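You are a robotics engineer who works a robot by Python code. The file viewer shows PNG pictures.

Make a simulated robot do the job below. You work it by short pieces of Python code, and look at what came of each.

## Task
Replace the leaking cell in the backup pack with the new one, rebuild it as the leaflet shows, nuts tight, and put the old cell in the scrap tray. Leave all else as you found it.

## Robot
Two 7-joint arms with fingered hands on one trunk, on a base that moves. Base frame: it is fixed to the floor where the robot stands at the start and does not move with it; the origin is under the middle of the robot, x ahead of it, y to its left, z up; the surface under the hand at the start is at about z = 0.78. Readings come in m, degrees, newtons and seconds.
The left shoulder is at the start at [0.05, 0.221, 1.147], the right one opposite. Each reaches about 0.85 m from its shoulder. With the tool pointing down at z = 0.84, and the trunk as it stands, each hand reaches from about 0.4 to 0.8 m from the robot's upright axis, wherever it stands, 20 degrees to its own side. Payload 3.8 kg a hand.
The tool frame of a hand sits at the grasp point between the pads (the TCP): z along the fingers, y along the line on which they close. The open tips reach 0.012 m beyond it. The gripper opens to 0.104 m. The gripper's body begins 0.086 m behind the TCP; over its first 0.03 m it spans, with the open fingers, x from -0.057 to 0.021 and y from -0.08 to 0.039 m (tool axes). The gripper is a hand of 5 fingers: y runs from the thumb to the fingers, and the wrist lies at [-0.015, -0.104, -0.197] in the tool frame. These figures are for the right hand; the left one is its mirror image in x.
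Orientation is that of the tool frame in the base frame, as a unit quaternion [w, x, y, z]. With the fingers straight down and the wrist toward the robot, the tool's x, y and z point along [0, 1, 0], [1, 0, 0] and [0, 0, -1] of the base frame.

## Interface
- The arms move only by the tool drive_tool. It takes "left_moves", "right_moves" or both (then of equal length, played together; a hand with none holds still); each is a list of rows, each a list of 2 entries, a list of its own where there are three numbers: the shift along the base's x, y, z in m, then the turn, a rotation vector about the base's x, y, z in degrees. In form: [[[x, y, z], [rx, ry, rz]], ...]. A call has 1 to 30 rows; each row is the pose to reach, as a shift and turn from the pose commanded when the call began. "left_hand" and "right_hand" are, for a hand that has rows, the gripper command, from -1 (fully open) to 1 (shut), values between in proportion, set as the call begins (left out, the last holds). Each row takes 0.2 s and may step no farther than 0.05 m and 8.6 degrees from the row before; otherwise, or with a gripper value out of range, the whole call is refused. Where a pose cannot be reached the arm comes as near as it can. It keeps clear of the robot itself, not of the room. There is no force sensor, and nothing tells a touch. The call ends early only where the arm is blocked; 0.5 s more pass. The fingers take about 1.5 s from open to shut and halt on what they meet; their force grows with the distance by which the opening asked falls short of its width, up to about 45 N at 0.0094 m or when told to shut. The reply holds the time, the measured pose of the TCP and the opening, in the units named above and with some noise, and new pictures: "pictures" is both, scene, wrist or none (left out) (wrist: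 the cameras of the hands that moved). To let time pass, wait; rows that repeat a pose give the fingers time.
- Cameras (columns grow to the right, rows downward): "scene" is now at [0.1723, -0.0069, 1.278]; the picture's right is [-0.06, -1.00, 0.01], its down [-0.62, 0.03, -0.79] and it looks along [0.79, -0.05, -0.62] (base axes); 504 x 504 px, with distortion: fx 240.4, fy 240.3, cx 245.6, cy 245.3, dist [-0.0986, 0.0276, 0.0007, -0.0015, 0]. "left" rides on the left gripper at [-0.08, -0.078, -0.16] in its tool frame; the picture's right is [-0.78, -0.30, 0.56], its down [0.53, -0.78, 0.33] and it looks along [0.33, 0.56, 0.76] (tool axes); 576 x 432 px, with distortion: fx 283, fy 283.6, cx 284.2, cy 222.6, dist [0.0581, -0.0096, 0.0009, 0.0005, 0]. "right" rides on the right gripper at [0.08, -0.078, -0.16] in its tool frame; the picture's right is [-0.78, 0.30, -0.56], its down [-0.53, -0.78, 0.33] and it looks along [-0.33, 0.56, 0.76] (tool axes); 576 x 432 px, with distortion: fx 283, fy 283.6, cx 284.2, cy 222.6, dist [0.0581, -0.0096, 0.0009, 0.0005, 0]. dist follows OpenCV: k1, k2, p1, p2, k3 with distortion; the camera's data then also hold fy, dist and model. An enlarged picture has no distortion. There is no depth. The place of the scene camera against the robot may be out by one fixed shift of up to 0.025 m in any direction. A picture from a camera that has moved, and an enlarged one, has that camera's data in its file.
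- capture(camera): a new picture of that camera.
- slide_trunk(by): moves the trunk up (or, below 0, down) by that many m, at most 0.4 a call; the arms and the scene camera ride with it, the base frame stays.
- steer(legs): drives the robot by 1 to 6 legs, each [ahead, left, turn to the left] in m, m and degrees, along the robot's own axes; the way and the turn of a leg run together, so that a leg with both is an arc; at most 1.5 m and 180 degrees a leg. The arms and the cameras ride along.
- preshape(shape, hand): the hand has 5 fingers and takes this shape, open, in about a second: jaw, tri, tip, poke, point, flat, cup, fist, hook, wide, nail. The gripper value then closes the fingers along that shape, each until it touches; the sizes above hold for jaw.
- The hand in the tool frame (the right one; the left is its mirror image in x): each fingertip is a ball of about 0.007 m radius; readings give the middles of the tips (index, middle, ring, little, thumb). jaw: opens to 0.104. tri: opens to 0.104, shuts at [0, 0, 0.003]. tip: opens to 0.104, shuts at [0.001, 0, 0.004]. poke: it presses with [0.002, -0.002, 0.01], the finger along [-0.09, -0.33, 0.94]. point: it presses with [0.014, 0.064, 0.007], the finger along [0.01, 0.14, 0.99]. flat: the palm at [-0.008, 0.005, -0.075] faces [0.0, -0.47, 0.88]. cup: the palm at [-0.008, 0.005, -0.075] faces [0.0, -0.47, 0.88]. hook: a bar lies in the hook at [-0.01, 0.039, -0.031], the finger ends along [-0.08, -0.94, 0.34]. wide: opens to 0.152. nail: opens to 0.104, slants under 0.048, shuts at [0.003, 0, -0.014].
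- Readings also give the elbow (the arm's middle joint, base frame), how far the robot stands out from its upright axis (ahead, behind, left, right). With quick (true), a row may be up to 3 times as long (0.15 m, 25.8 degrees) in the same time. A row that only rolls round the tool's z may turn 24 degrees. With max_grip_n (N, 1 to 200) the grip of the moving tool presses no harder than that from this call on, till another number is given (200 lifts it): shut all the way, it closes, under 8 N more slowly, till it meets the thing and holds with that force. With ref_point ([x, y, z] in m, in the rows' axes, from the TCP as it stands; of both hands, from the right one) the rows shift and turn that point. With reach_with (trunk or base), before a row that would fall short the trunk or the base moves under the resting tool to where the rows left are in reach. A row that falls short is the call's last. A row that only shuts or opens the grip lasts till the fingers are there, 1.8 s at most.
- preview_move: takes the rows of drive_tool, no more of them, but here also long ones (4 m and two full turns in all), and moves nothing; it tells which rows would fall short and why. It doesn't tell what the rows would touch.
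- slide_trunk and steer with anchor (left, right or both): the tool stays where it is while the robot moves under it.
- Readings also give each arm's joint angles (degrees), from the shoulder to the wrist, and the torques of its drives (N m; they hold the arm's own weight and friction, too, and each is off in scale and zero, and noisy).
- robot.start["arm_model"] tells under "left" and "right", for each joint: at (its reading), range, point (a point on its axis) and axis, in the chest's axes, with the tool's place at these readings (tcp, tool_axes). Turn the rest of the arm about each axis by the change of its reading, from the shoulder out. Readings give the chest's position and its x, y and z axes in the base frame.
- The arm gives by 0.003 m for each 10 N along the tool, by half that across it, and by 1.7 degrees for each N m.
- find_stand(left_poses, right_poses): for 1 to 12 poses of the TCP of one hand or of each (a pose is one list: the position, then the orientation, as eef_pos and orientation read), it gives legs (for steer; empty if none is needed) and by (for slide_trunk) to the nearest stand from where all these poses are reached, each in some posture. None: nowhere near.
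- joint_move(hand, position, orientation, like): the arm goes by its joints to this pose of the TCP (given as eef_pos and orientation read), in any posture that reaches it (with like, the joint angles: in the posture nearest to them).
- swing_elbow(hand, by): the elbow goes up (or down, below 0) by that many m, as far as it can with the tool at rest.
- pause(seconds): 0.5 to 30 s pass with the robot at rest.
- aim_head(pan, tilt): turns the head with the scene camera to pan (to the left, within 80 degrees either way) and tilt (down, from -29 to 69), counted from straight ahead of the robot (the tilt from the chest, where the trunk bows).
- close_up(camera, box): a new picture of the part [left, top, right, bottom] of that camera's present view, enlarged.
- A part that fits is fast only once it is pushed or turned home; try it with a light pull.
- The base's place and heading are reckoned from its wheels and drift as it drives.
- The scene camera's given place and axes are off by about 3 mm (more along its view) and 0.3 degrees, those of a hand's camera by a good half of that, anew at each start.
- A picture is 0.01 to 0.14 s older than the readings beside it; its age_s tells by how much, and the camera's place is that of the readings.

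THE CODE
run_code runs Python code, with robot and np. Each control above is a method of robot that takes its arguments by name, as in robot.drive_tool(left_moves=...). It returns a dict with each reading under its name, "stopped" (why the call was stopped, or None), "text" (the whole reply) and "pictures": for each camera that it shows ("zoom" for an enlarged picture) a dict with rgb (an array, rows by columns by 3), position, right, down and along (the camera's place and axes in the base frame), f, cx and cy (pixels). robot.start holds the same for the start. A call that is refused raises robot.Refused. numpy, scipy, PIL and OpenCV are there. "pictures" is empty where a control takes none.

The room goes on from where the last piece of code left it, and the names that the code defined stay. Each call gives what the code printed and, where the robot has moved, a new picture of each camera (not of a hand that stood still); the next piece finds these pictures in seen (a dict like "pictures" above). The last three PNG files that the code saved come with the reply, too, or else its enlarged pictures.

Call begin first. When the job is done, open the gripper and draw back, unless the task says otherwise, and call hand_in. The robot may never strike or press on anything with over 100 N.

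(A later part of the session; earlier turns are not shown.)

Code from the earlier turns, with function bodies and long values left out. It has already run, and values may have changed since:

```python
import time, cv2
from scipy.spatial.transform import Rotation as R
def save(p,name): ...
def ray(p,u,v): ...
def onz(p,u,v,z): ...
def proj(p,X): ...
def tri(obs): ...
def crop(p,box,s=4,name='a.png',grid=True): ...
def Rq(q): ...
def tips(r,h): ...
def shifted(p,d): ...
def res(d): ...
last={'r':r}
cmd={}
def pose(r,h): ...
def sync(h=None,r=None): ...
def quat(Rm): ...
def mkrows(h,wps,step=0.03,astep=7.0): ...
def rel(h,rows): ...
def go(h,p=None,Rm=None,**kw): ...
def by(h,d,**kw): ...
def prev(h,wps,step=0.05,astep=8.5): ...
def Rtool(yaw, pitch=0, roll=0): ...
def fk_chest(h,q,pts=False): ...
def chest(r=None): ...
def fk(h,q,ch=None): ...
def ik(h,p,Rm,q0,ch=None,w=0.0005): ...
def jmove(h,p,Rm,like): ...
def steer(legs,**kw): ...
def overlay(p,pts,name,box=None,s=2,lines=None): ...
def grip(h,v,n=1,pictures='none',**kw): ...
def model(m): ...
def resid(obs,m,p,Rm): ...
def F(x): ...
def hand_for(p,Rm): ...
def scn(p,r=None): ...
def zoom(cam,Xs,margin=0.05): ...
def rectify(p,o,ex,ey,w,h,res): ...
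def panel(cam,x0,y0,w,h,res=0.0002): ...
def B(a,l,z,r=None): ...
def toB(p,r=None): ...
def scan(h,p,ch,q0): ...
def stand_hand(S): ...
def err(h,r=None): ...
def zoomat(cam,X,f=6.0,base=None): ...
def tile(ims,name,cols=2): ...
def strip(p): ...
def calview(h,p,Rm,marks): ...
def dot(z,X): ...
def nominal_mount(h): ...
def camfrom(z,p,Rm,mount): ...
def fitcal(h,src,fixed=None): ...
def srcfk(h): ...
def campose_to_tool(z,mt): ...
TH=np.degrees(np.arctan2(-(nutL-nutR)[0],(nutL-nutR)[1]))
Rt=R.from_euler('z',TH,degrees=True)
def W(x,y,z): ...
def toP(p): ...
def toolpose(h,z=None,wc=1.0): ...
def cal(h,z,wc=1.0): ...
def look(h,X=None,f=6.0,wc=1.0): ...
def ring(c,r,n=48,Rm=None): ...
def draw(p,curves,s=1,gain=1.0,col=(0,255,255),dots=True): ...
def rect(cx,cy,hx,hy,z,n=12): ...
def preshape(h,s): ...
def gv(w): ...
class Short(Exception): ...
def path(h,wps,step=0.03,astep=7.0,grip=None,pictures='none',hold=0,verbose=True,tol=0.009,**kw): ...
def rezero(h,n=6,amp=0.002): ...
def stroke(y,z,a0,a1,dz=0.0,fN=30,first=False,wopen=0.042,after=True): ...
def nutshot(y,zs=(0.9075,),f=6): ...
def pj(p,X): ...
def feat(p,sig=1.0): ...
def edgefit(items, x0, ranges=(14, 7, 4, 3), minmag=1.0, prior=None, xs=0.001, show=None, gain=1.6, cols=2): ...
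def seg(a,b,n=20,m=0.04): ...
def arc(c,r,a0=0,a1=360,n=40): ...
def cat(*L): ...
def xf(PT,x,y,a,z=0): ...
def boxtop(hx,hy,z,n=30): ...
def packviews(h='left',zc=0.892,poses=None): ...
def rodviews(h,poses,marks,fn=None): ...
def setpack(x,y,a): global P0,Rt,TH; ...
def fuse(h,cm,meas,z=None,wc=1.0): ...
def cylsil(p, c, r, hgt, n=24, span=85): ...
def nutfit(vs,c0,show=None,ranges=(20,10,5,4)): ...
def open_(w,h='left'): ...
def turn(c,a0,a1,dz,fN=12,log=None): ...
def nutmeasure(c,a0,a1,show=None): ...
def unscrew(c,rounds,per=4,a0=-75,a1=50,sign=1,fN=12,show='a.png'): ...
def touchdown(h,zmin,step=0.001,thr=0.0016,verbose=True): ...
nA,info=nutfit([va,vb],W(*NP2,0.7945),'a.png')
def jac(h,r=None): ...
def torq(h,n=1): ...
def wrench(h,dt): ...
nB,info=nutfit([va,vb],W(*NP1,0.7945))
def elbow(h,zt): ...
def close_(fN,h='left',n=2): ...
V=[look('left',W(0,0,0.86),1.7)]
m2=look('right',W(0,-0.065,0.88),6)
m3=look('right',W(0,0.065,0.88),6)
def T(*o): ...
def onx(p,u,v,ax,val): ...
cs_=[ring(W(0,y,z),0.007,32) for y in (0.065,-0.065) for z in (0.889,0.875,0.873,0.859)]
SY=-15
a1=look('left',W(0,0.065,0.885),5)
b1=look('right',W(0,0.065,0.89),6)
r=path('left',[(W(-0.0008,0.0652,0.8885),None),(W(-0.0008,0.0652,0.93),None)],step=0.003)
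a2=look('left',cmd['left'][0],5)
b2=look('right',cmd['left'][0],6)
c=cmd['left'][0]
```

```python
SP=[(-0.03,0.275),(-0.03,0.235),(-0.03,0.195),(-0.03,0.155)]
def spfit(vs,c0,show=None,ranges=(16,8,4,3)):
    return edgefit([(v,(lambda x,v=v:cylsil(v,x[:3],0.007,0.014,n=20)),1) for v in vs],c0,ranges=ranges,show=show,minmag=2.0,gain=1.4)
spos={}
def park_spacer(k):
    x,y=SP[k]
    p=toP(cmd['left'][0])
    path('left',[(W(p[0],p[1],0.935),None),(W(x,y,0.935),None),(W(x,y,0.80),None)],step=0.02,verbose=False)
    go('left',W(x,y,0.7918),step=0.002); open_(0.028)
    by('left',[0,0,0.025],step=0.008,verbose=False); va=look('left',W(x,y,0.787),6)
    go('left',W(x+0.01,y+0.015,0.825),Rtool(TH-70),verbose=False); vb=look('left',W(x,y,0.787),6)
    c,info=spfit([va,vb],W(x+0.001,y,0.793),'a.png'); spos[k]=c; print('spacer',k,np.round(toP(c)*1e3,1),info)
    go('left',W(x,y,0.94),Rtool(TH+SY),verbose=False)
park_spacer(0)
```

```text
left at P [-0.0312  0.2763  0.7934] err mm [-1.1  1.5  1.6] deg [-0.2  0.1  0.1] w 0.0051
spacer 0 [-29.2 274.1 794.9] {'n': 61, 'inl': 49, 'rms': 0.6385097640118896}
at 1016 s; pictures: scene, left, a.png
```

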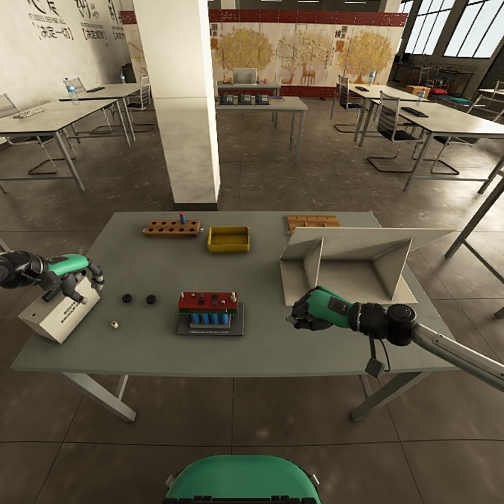

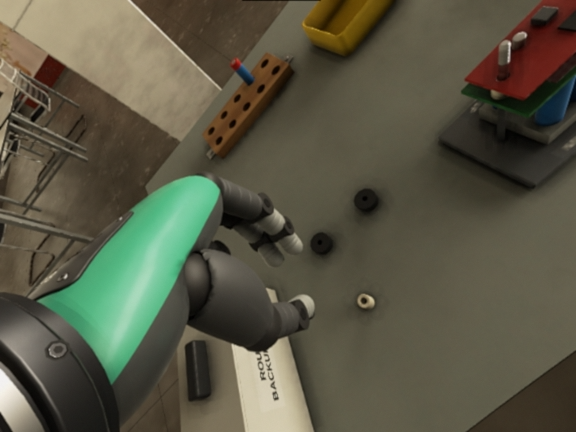

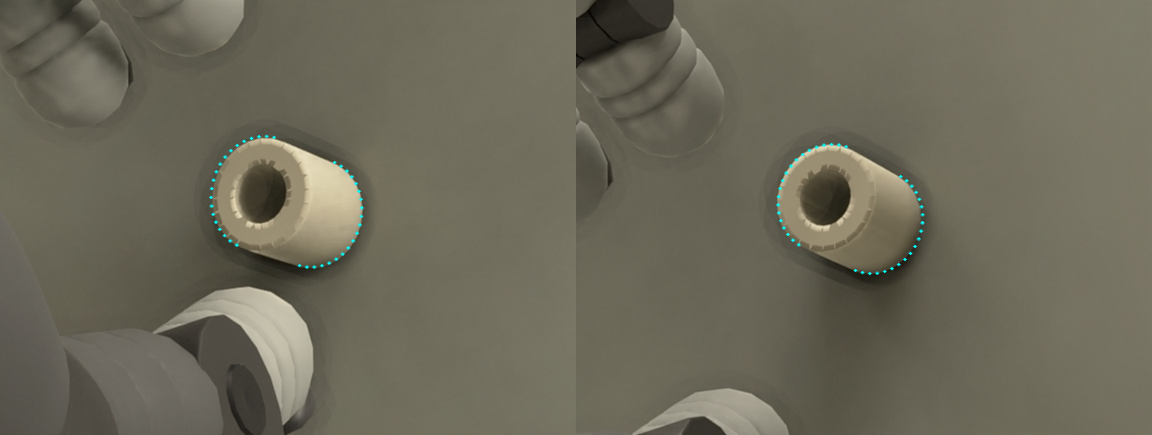

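```python
def take_spacer(y,ztop):
    open_(0.028)
    path('left',[(W(0,y,0.94),Rtool(TH+SY))],step=0.025,verbose=False); elbow('left',1.15)
    go('left',W(-0.0005,y,ztop-0.001),step=0.005)
    r=close_(6); print(r['left_width'],np.round(np.array(r['left_fingertips'])[[0,1,4]]*1e3,1).tolist(),np.round(err('left')*1e3,1))
    a=look('left',W(0,y,ztop-0.004),5); b=look('right',W(0,y,ztop),6)
    if not 0.003<r['left_width']<0.009: tile([a,b],'b.png'); raise Exception('grip?')
    r=path('left',[(W(-0.001,y,ztop),None),(W(-0.001,y,0.93),None)],step=0.003); print(r['left_width'])
    c=cmd['left'][0]; a2=look('left',c,5); b2=look('right',c,6)
    tile([a,b]+[draw(v,[ring(c+[0,0,0.001],0.007),ring(c-[0,0,0.013],0.007),[W(0,y,0.906)]],gain=1.3) for v in (a2,b2)],'b.png')
take_spacer(-0.065,0.8885)
```

```text
left at P [-0.0012 -0.0657  0.8868] err mm [-0.8 -0.6 -0.7] deg [-0.1 -0.2 -0.1] w 0.0272
0.0029 [[-9.6, 9.3, 3.8], [8.4, 9.7, 4.3], [0.0, -11.0, 2.9]] [0.  0.7 0.9]
Traceback (most recent call last):
  File "code84", line 12, in <module>
    take_spacer(-0.065,0.8885)
    ~~~~~~~~~~~^^^^^^^^^^^^^^^
  File "code84", line 8, in take_spacer
    if not 0.003<r['left_width']<0.009: tile([a,b],'b.png'); raise Exception('grip?')
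                                                             ^^^^^^^^^^^^^^^^^^^^^^^^
Exception: grip?
at 1025 s; pictures: scene, left, b.png
```

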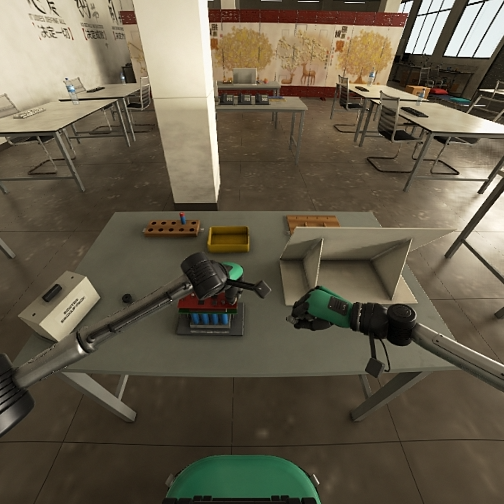

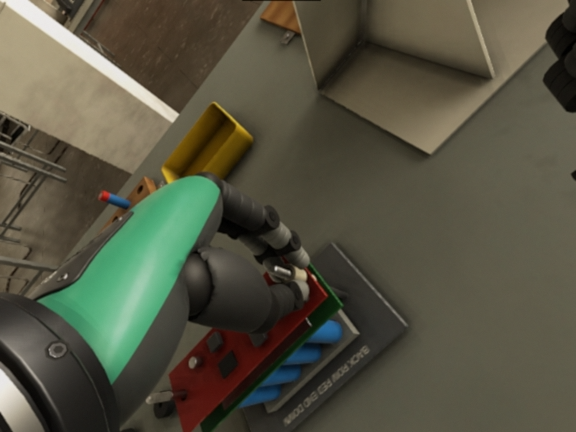

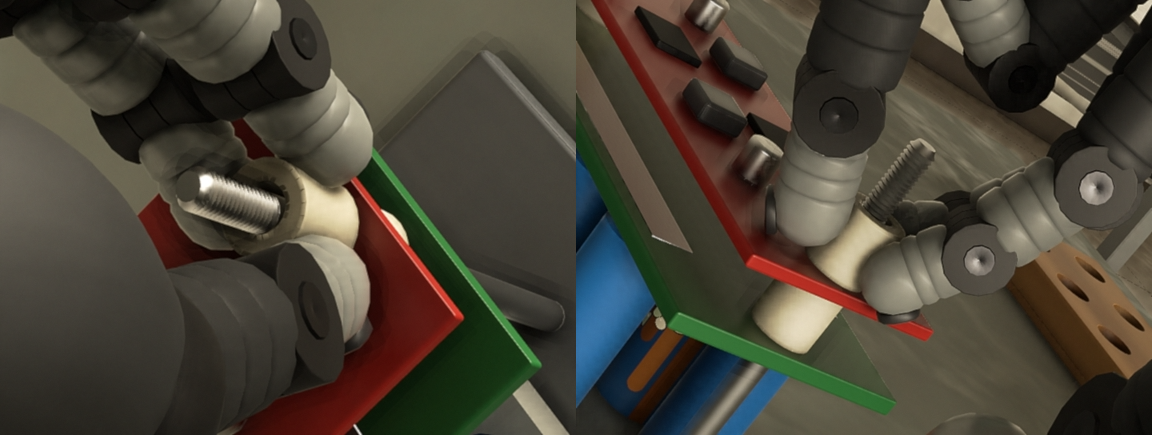

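```python
def lift_spacer(y,ztop):
    r=path('left',[(W(-0.001,y,ztop),None),(W(-0.001,y,0.93),None)],step=0.003); print(r['left_width'])
    c=cmd['left'][0]; a2=look('left',c,5); b2=look('right',c,6)
    tile([draw(v,[ring(c+[0,0,0.001],0.007),ring(c-[0,0,0.013],0.007),[W(0,y,0.906)]],gain=1.3) for v in (a2,b2)],'b.png')
    t_=np.array(r['left_fingertips']); return (t_[0,1]+t_[1,1])/2-t_[4,1]
def park_spacer(k):
    x,y=SP[k]
    p=toP(cmd['left'][0])
    path('left',[(W(p[0],p[1],0.935),None),(W(x,y,0.935),None),(W(x,y,0.80),None)],step=0.02,verbose=False)
    go('left',W(x,y,0.7926),step=0.002); open_(0.028)
    by('left',[0,0,0.025],step=0.008,verbose=False); va=look('left',W(x,y,0.787),6)
    go('left',W(x+0.01,y,0.85),Rtool(TH-55),verbose=False); vb=look('left',W(x,y,0.787),6)
    c,info=spfit([va,vb],W(x+0.001,y,0.794),'a.png'); spos[k]=c; print('spacer',k,np.round(toP(c)*1e3,1),info)
    go('left',W(x,y,0.94),Rtool(TH+SY),verbose=False)
g_=lift_spacer(-0.065,0.8885); print(g_)
if g_>0.0175: park_spacer(1)
```

```text
left at P [-0.0014 -0.0639  0.9291] err mm [-0.3  1.1 -0.9] deg [-0.1 -0.1  0. ] w 0.0022
0.0022
0.02015
left at P [-0.0296  0.2355  0.793 ] err mm [0.4 0.4 0.4] deg [-0.1 -0.2  0. ] w 0.0028
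spacer 1 [-28.6 236.3 792.9] {'n': 74, 'inl': 74, 'rms': 0.35767821146923895}
at 1041 s; pictures: scene, left, b.png, a.png
```

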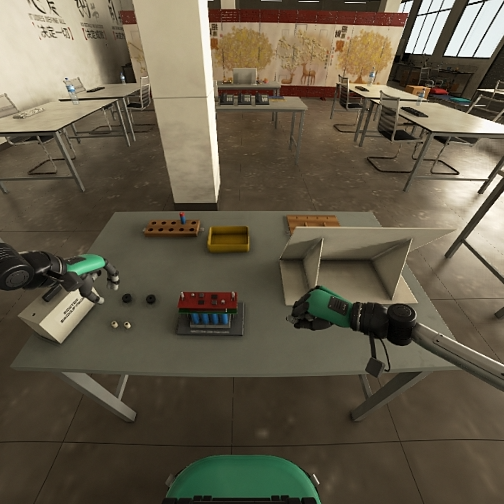

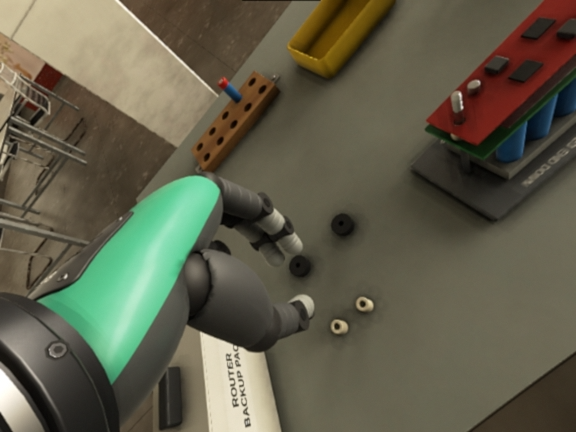

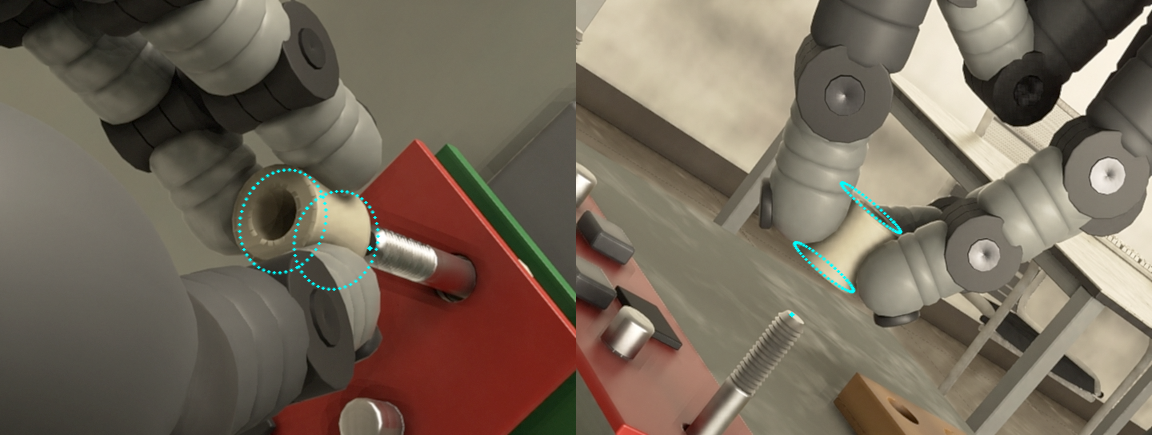

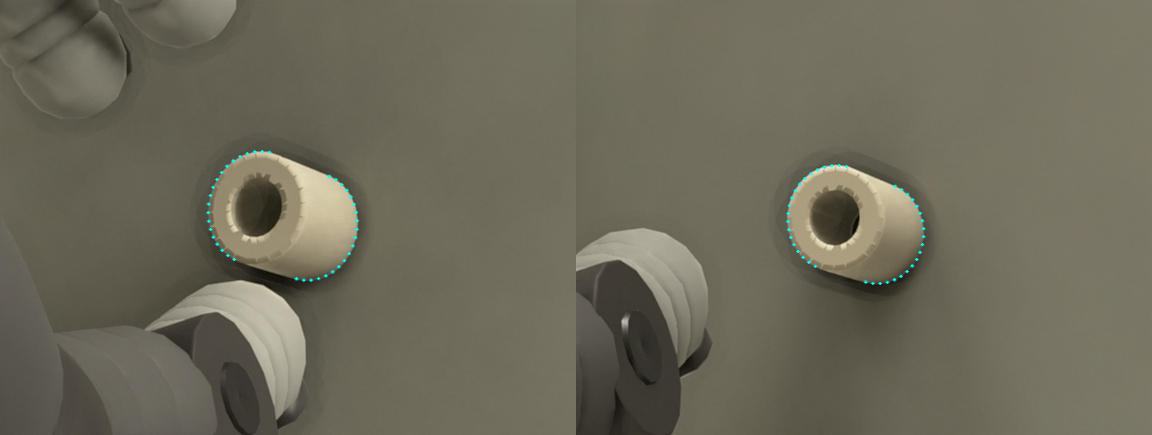

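```python
open_(0.062)
path('left',[(W(0,0,0.94),Rtool(TH))],step=0.025,verbose=False); elbow('left',1.15)
def boardedges(hx,hy,t):
    return boxtop(hx,hy,0)
def bfit(vs,hx,hy,x0,show=None,ranges=(8,4,3,2),full=True,extra=None):
    # x: centre of top face (3), yaw, roll, pitch ; uses the top face's outline
    base=boxtop(hx,hy,0,n=44)
    def fn(x):
        M=(R.from_euler('z',x[3])*R.from_rotvec([x[4],x[5],0]) if full else R.from_euler('z',x[3])).as_matrix(); return base[0]@M.T+x[:3],base[1]@M.T
    x,info=edgefit([(v,fn,0) for v in vs],x0,xs=[1e-3]*3+[1e-2]*(len(x0)-3),ranges=ranges,show=show,minmag=1.5,gain=1.3)
    print('board',np.round(toP(x[:3])*1e3,1),'yaw',np.round(np.degrees(x[3])-TH,2),np.round(np.degrees(x[4:]),2),info); return x
r=go('left',W(0,0,0.8755),step=0.005)
a1=look('left',W(0,0,0.874),1.5); b1=look('right',W(0,0,0.874),3.2)
r=close_(8); print(r['left_width'],np.round(np.array(r['left_fingertips'])[[0,1,4]]*1e3,1).tolist(),np.round(err('left')*1e3,1))
a2=look('left',W(0,0,0.874),1.5); b2=look('right',W(0,0,0.874),3.2)
tile([draw(v,[rect(0,0,0.0235,0.075,0.8745,20)],gain=1.3) for v in (a1,b1,a2,b2)],'a.png')
```

```text
left at P [-0.0011 -0.      0.8741] err mm [-1.1  0.1 -1.4] deg [0.1 0.1 0.2] w 0.0599
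0.0323 [[-9.0, 23.7, 3.2], [9.2, 19.0, 2.1], [0.0, -24.6, 3.1]] [-2.4  0.5 -0.9]
at 1050 s; pictures: scene, left, a.png
```

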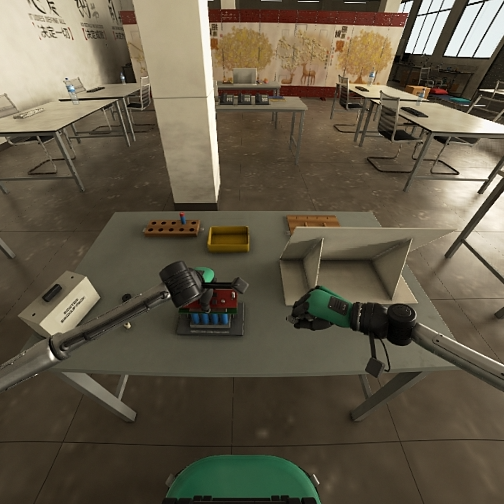

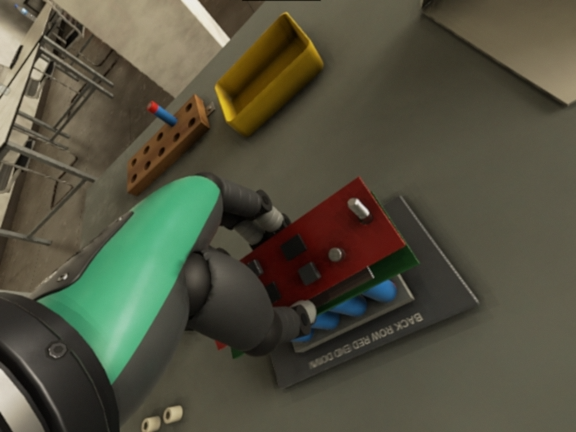

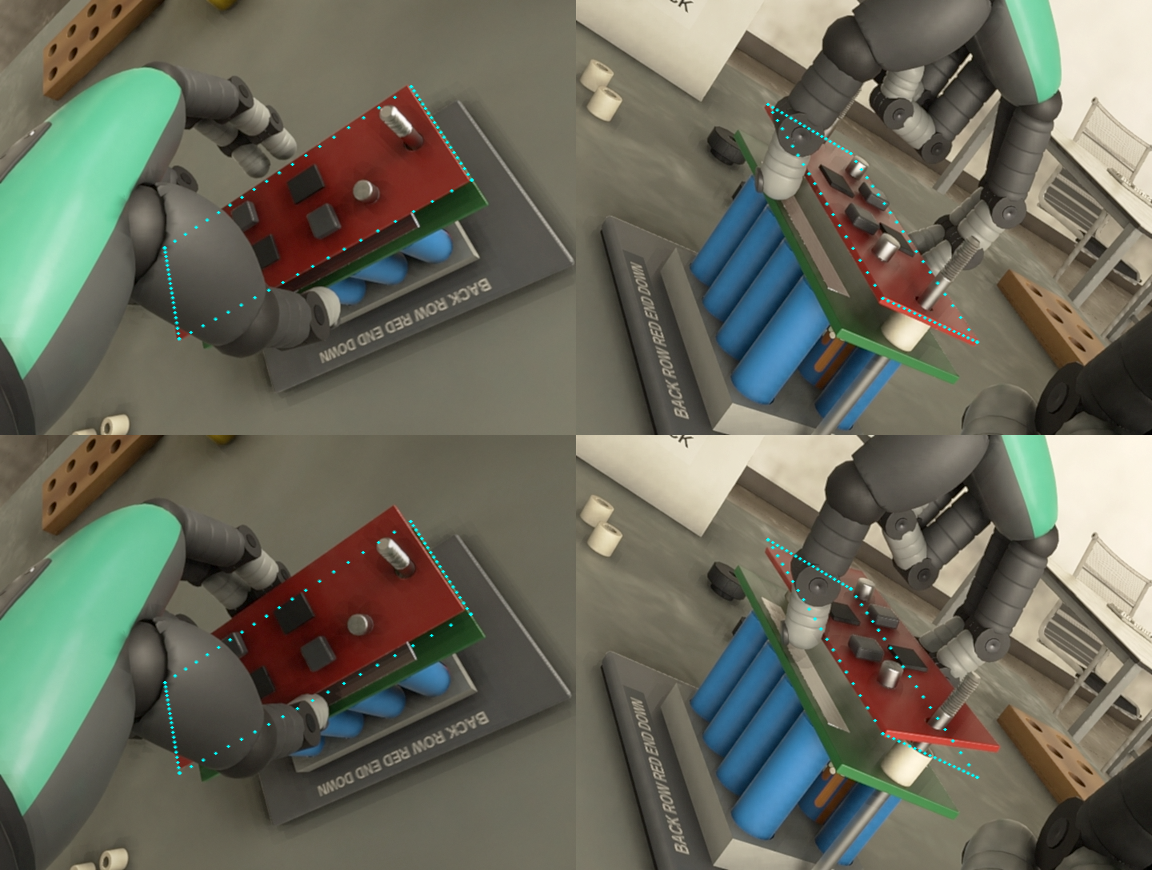

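```python
open_(0.045); open_(0.062)
r=by('left',[0,0,0.05],step=0.008)
b1=look('right',W(0,0,0.874),3.2); a1=look('left',W(0,0,0.874),1.6)
xr=bfit([a1,b1],0.0235,0.075,np.r_[W(0,0,0.8745),np.radians(TH),0,0],'b.png')
camR=b1['position']; print(toP(camR))
pt=W(-0.085,-0.02,0.975); v=pt-camR; az=np.degrees(np.arctan2(v[1],v[0])); print(az)
go('left',W(0,0,0.975),None,verbose=False); go('left',pt,Rtool(az-90),hold=1)
def profile(name,w):
    r=open_(w); r=last['r']; z=look('right',cmd['left'][0]+[0,0,0.008],3.3); p,Rm=toolpose('left')
    ex,ey=Rm.apply([0,1,0]),Rm.apply([0,0,1]); res=0.0001
    ims=[]
    a=rectify(z,p-0.05*ex-0.03*ey+Rm.apply([-0.004,0,0]),ex,ey,0.1,0.045,res); a=draw(dict(rgb=a),[],gain=1.3)
    for k in range(-50,51,10): cv2.line(a,(500+k*10,0),(500+k*10,449),(0,255,0),1)
    for k in range(-30,16,5): cv2.line(a,(0,300+k*10),(999,300+k*10),(0,255,0) if k else (255,0,0),1)
    for t_ in np.array(r['left_fingertips'])[[0,1,4]]: cv2.circle(a,(int(500+t_[1]*1e4),int(300+t_[2]*1e4)),70,(255,255,0),1)
    print(r['left_width'],np.array(r['left_fingertips'])[[0,1,4]].tolist()); return a
a=profile('tri',0.045); b=profile('tri',0.054)
tile([a,b],'a.png',1)
```

```text
left at P [-0.0012  0.0014  0.9259] err mm [-1.   1.5  0.4] deg [ 0.1 -0.1  0.2] w 0.0603
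board [  1.    1.7 874.7] yaw -0.37 [-0.07 -0.36] {'n': 160, 'inl': 158, 'rms': 0.2589486267034309}
[-0.2051 -0.3135  0.9712]
61.540462935872704
left at P [-0.0867 -0.0208  0.9741] err mm [-1.7 -0.6 -0.9] deg [-0.2 -0.1  0.1] w 0.0603
0.0445 [[-0.0094, 0.0292, 0.0039], [0.0093, 0.0301, 0.0039], [0.0003, -0.0302, 0.0028]]
0.0521 [[-0.0085, 0.0341, 0.004], [0.0093, 0.0339, 0.0046], [0.0, -0.0338, 0.0031]]
at 1058 s; pictures: scene, left, b.png, a.png
```

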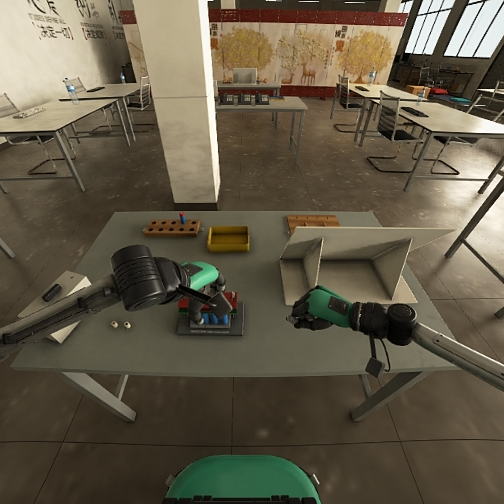

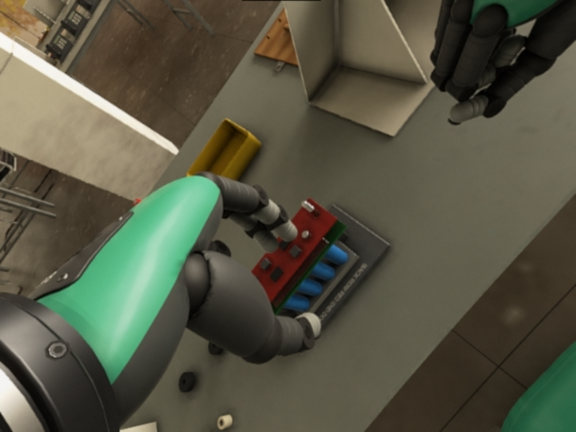

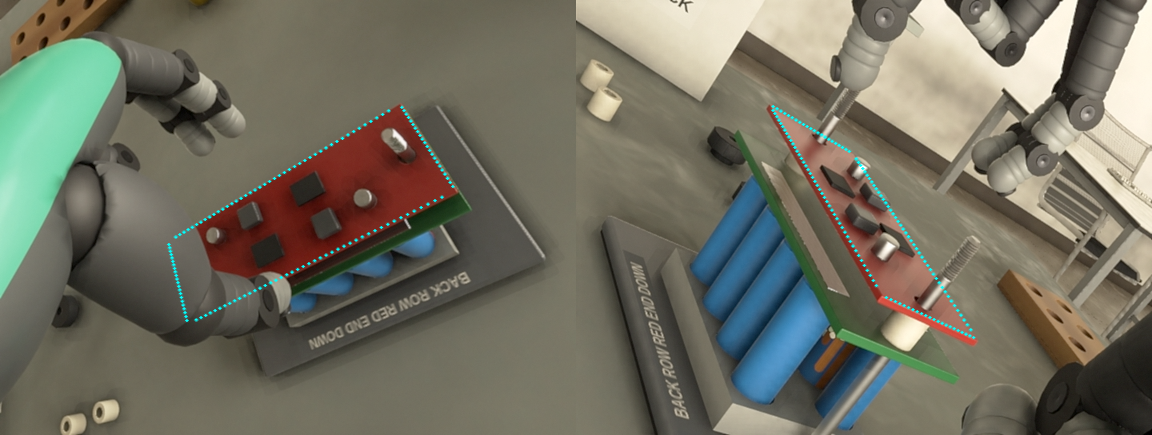

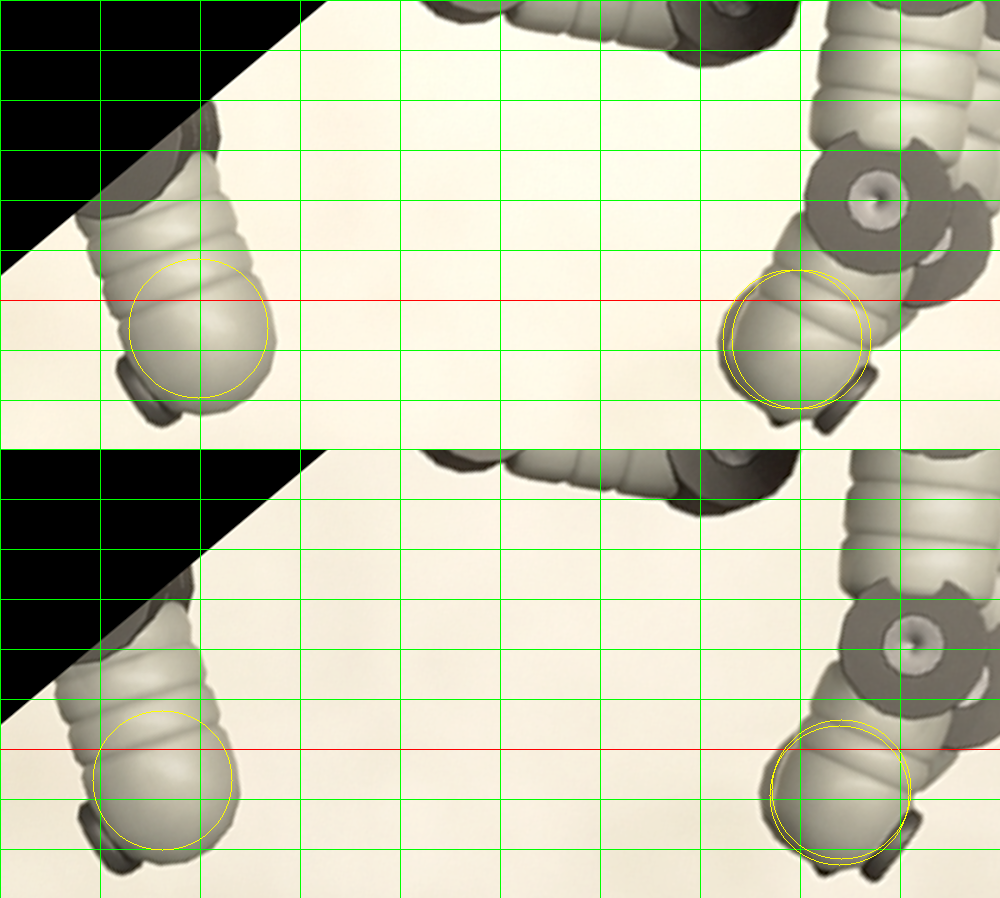

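```python
def rezero(h,n=6,amp=0.006,rot=False):
    es=[];eas=[];p0,R0=cmd[h]
    for i in range(n):
        r=go(h,p0+[0,0,amp*((i+1)%2)],R0,verbose=False,hold=1); p,Rm=pose(r,h); es.append(p-cmd[h][0]); eas.append((Rm*cmd[h][1].inv()).as_rotvec())
    e=np.mean(es,0);ea=np.mean(eas,0); cmd[h]=(cmd[h][0]+e,(R.from_rotvec(ea) if rot else R.identity())*cmd[h][1]); print('rezero',h,np.round(e*1000,2),np.round(np.degrees(ea),2),'sd',np.round(np.std(es,0)*1000,2))
open_(0.062)
path('left',[(W(0,0,0.975),Rtool(TH)),(W(0,0,0.895),None)],step=0.02,verbose=False); rezero('left',8)
r=go('left',W(0.0003,0.0,0.8775),step=0.005,hold=1)
r=close_(4); print(r['left_width'],np.round(np.array(r['left_fingertips'])[[0,1,4]]*1e3,1).tolist(),np.round(err('left')*1e3,1))
a2=look('left',W(0,0,0.874),1.5); b2=look('right',W(0,0,0.874),3.2)
xr=bfit([a2,b2],0.0235,0.075,np.r_[W(0,0,0.8745),np.radians(TH),0,0],'a.png',ranges=(14,8,4,2))
```

```text
rezero left [-0.4   0.1  -0.31] [ 0.04  0.02 -0.12] sd [0.62 1.05 0.58]
left at P [-0.0001  0.001   0.8777] err mm [-0.3  1.   0.2] deg [ 0.2 -0.  -0.1] w 0.0611
0.0431 [[-9.5, 28.9, 3.9], [8.6, 28.8, 4.7], [0.1, -30.7, 2.5]] [-0.2  1.   0.5]
board [ -0.1   1.3 874. ] yaw -0.43 [ 1.22 -2.75] {'n': 109, 'inl': 94, 'rms': 0.49675644747248066}
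at 1069 s; pictures: scene, left, a.png
```

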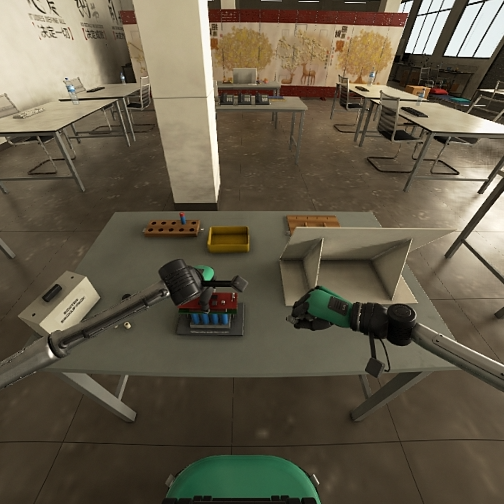

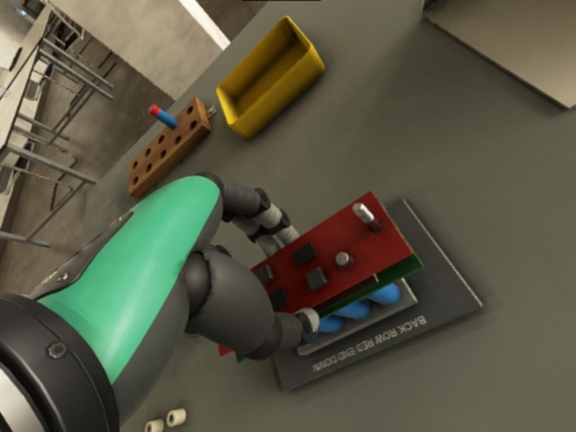

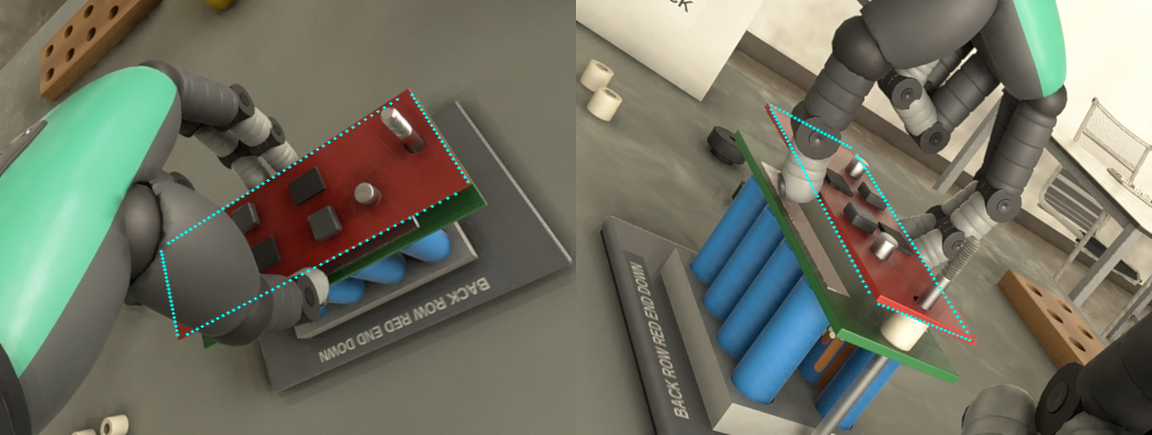

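```python
r=by('left',[0,0,0.015],step=0.002); print(r['left_width'])
a1=look('left',W(0,0,0.889),1.5); b1=look('right',W(0,0,0.889),3.2)
last['r']=robot.pause(seconds=10); print(last['r']['left_width'])
a2=look('left',W(0,0,0.889),1.5); b2=look('right',W(0,0,0.889),3.2)
tile([draw(v,[rect(0,0.001,0.0235,0.075,0.8895,20)],gain=1.3) for v in (a1,b1,a2,b2)],'a.png')
```

```text
left at P [0.0001 0.0008 0.8925] err mm [-0.1  0.8  0. ] deg [-0.  -0.2 -0.1] w 0.0427
0.0427
0.0435
at 1081 s; pictures: scene, left, a.png
```

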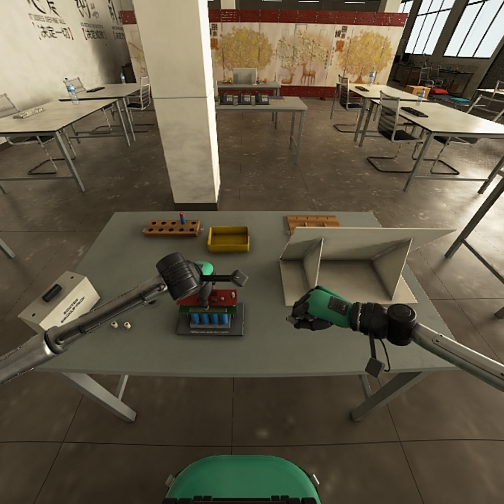

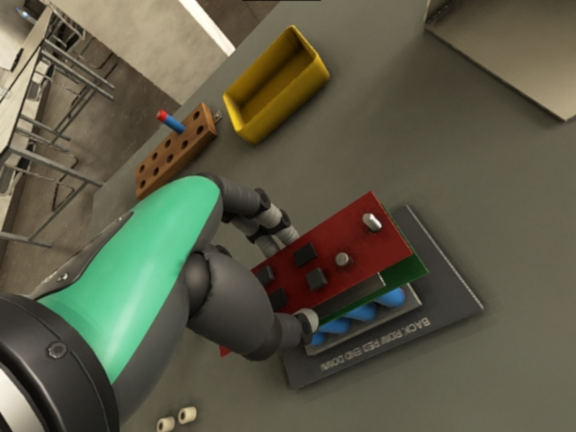

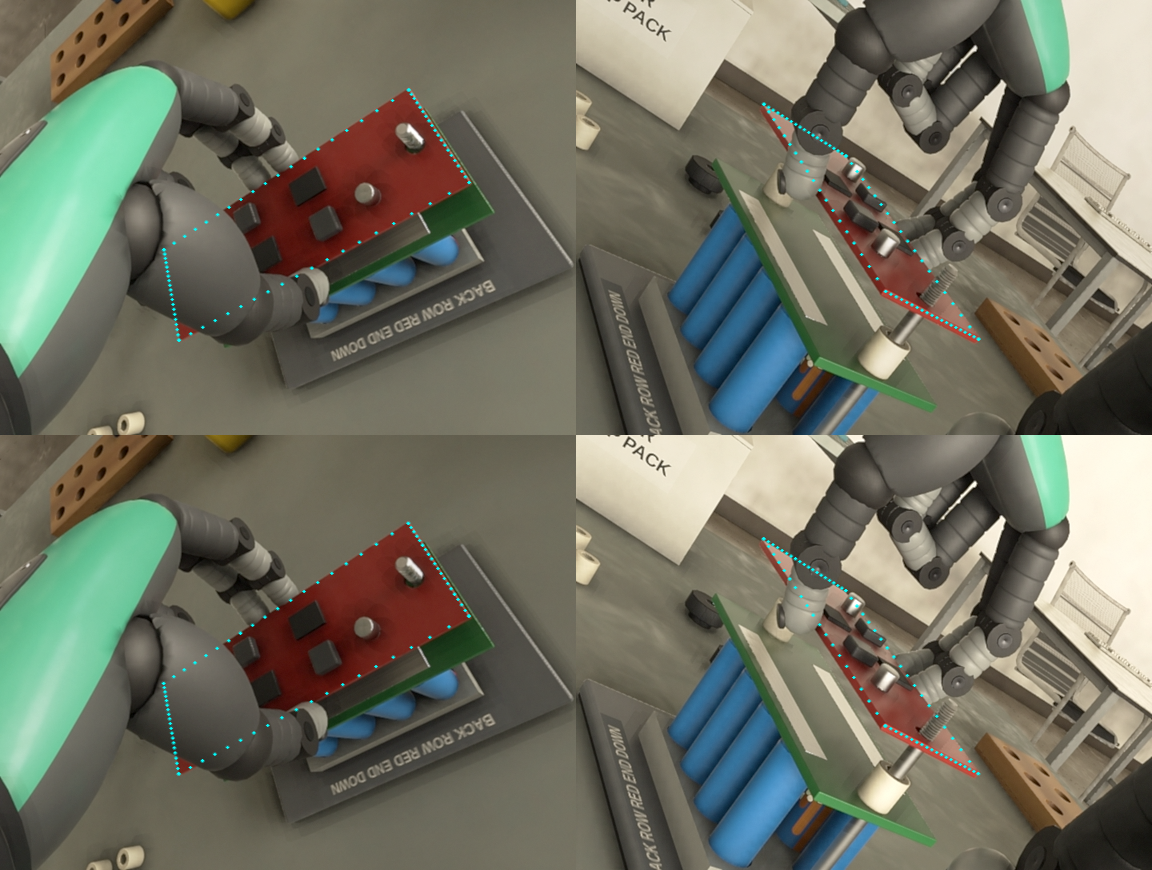

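```python
r=go('left',np.r_[cmd['left'][0][:2],0.94],step=0.003)
b2=look('right',W(0,0,0.92),3.2)
BC=toP((nA+nB)/2); print(BC)
r=path('left',[(W(BC[0],BC[1]-0.001,0.935),None),(W(BC[0],BC[1]-0.001,0.81),None)],step=0.012)
a1=look('left',cmd['left'][0],1.4); b1=look('right',cmd['left'][0],5)
tile([draw(v,[],gain=1.3) for v in (b2,a1,b1)],'a.png')
```

```text
left at P [ 0.0009 -0.0014  0.9399] err mm [ 0.4 -1.5 -0.1] deg [ 0.1  0.1 -0.1] w 0.0435
[0.0595 0.2305 0.7943]
left at P [0.0586 0.2297 0.8106] err mm [-0.8  0.2  0.6] deg [ 0.1  0.1 -0.1] w 0.0435
at 1092 s; pictures: scene, left, a.png
```

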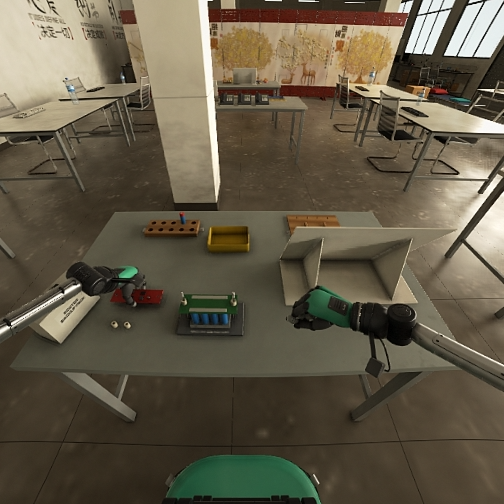

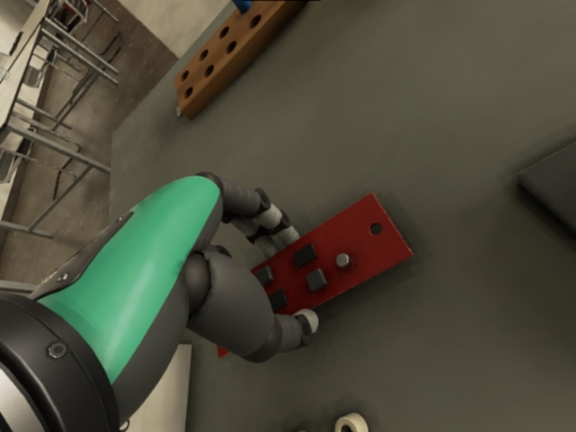

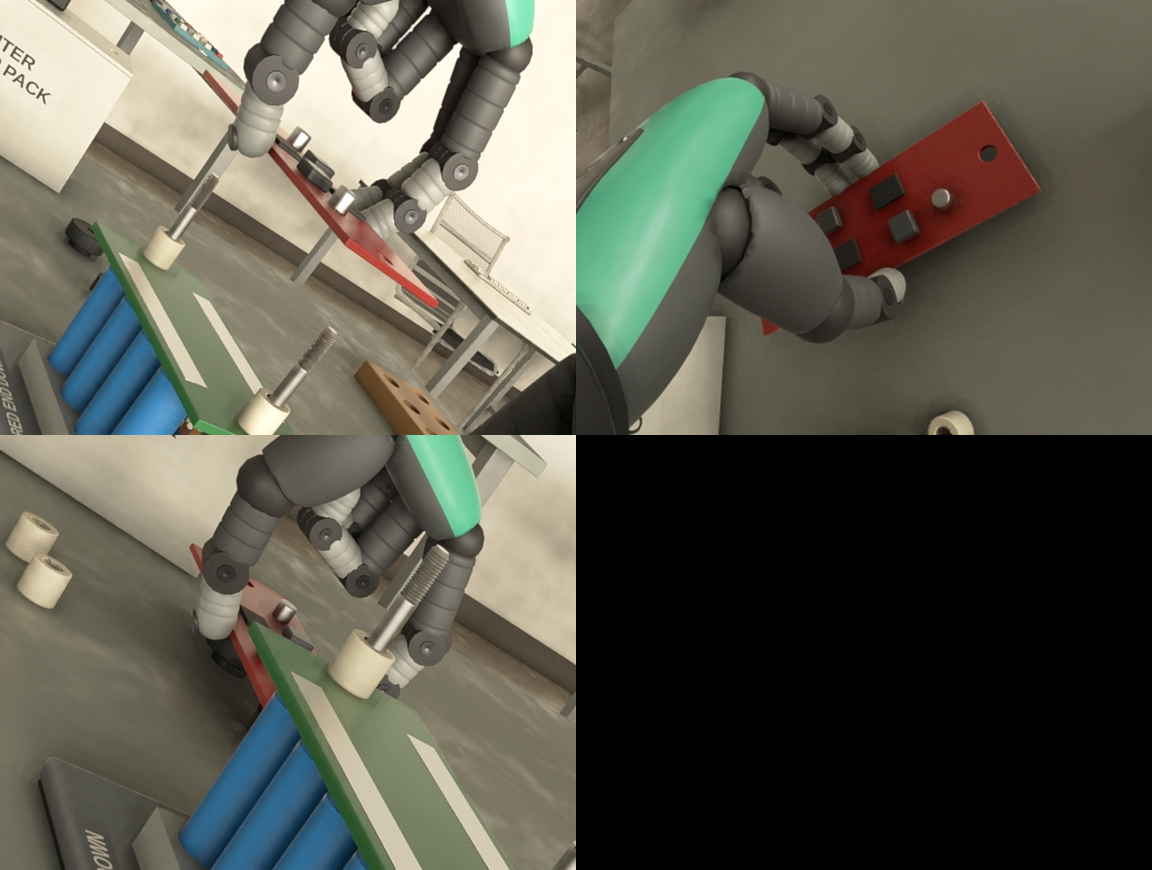

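```python
r=go('left',W(BC[0],BC[1]-0.001,0.7998),step=0.002,hold=1); open_(0.062)
red_pose=(cmd['left'][0].copy(),cmd['left'][1])
by('left',[0,0,0.04],step=0.008); a1=look('left',W(BC[0],BC[1],0.797),1.8)
go('left',W(BC[0],BC[1]+0.03,0.88),Rtool(TH-50),verbose=False); a2=look('left',W(BC[0],BC[1],0.797),2)
xr=bfit([a1,a2],0.0235,0.075,np.r_[W(BC[0],BC[1],0.7967),np.radians(TH),0,0],'c.png'); red_parked=xr
go('left',W(BC[0],BC[1],0.94),Rtool(TH+SY),verbose=False)
def take_spacer(y,ztop):
    open_(0.028)
    path('left',[(W(0,y,0.94),Rtool(TH+SY))],step=0.025,verbose=False); elbow('left',1.15)
    go('left',W(-0.0005,y,ztop-0.0008),step=0.005)
    r=close_(6); print(r['left_width'],np.round(np.array(r['left_fingertips'])[[0,1,4]]*1e3,1).tolist(),np.round(err('left')*1e3,1))
    a=look('left',W(0,y,ztop-0.004),5); b=look('right',W(0,y,ztop),6); tile([a,b],'a.png')
take_spacer(0.065,0.872)
```

```text
left at P [0.0578 0.2282 0.8001] err mm [-1.8 -1.2  0.3] deg [ 0.1  0.1 -0.1] w 0.0435
left at P [0.0584 0.2304 0.8395] err mm [-1.   0.9 -0.3] deg [ 0.2 -0.  -0.1] w 0.0624
board [ 57.1 229.7 798. ] yaw 0.14 [ 1.45 -5.56] {'n': 159, 'inl': 149, 'rms': 0.4374073626401474}
left at P [-0.0014  0.0639  0.8713] err mm [-1.  -1.   0.1] deg [-0.3 -0.2 -0.1] w 0.0289
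0.0058 [[-8.3, 8.9, 3.6], [9.0, 9.8, 4.5], [0.5, -8.9, 3.4]] [-1.1 -0.6  0. ]
at 1110 s; pictures: scene, left, c.png, a.png
```

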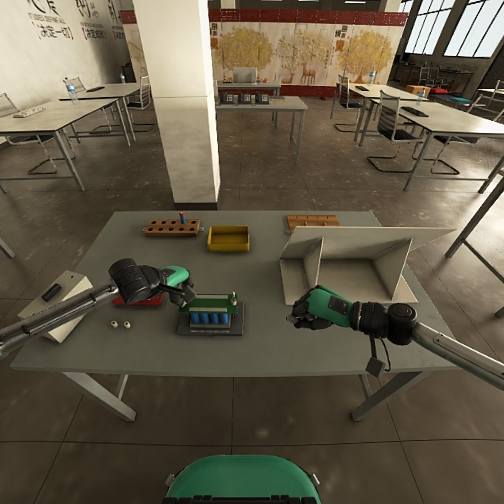

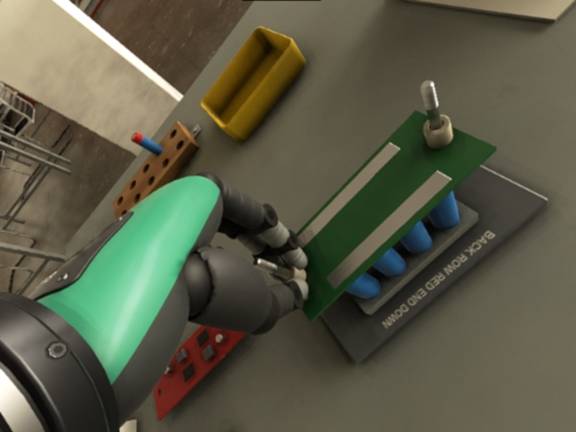

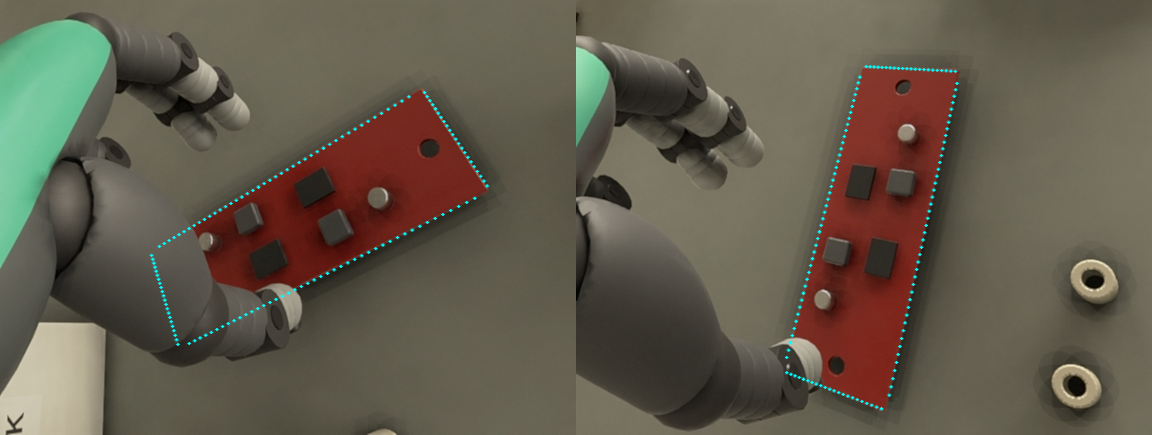

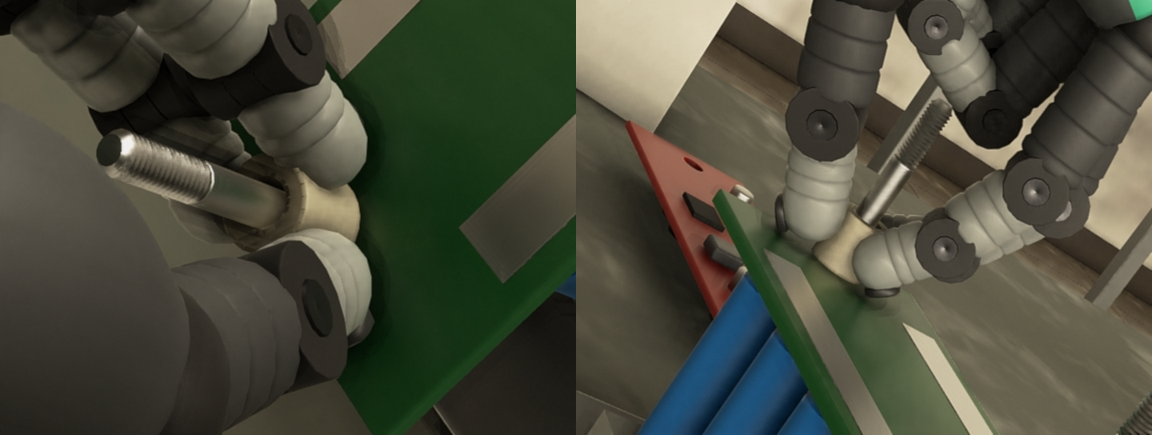

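```python
g_=lift_spacer(0.065,0.872); print(g_)
if g_>0.017:
    park_spacer(2)
    import shutil; shutil.copy('a.png','c.png')
    take_spacer(-0.065,0.872)
```

```text
left at P [-0.0011  0.0655  0.9301] err mm [-0.   0.5  0.1] deg [-0.3 -0.2 -0.1] w 0.0065
0.0065
0.018250000000000002
left at P [-0.031   0.1951  0.7922] err mm [-0.9  0.2 -0.4] deg [-0.3 -0.2 -0.1] w 0.0042
spacer 2 [-28.8 194.  795.3] {'n': 66, 'inl': 64, 'rms': 0.6001095054943832}
left at P [-0.0018 -0.066   0.8702] err mm [-1.4 -0.8 -1. ] deg [-0.1 -0.3  0.2] w 0.0269
0.0042 [[-8.5, 11.0, 4.8], [8.9, 9.0, 3.6], [-1.7, -10.5, 3.0]] [-1.9 -0.5 -0.9]
at 1134 s; pictures: scene, left, b.png, c.png, a.png
```

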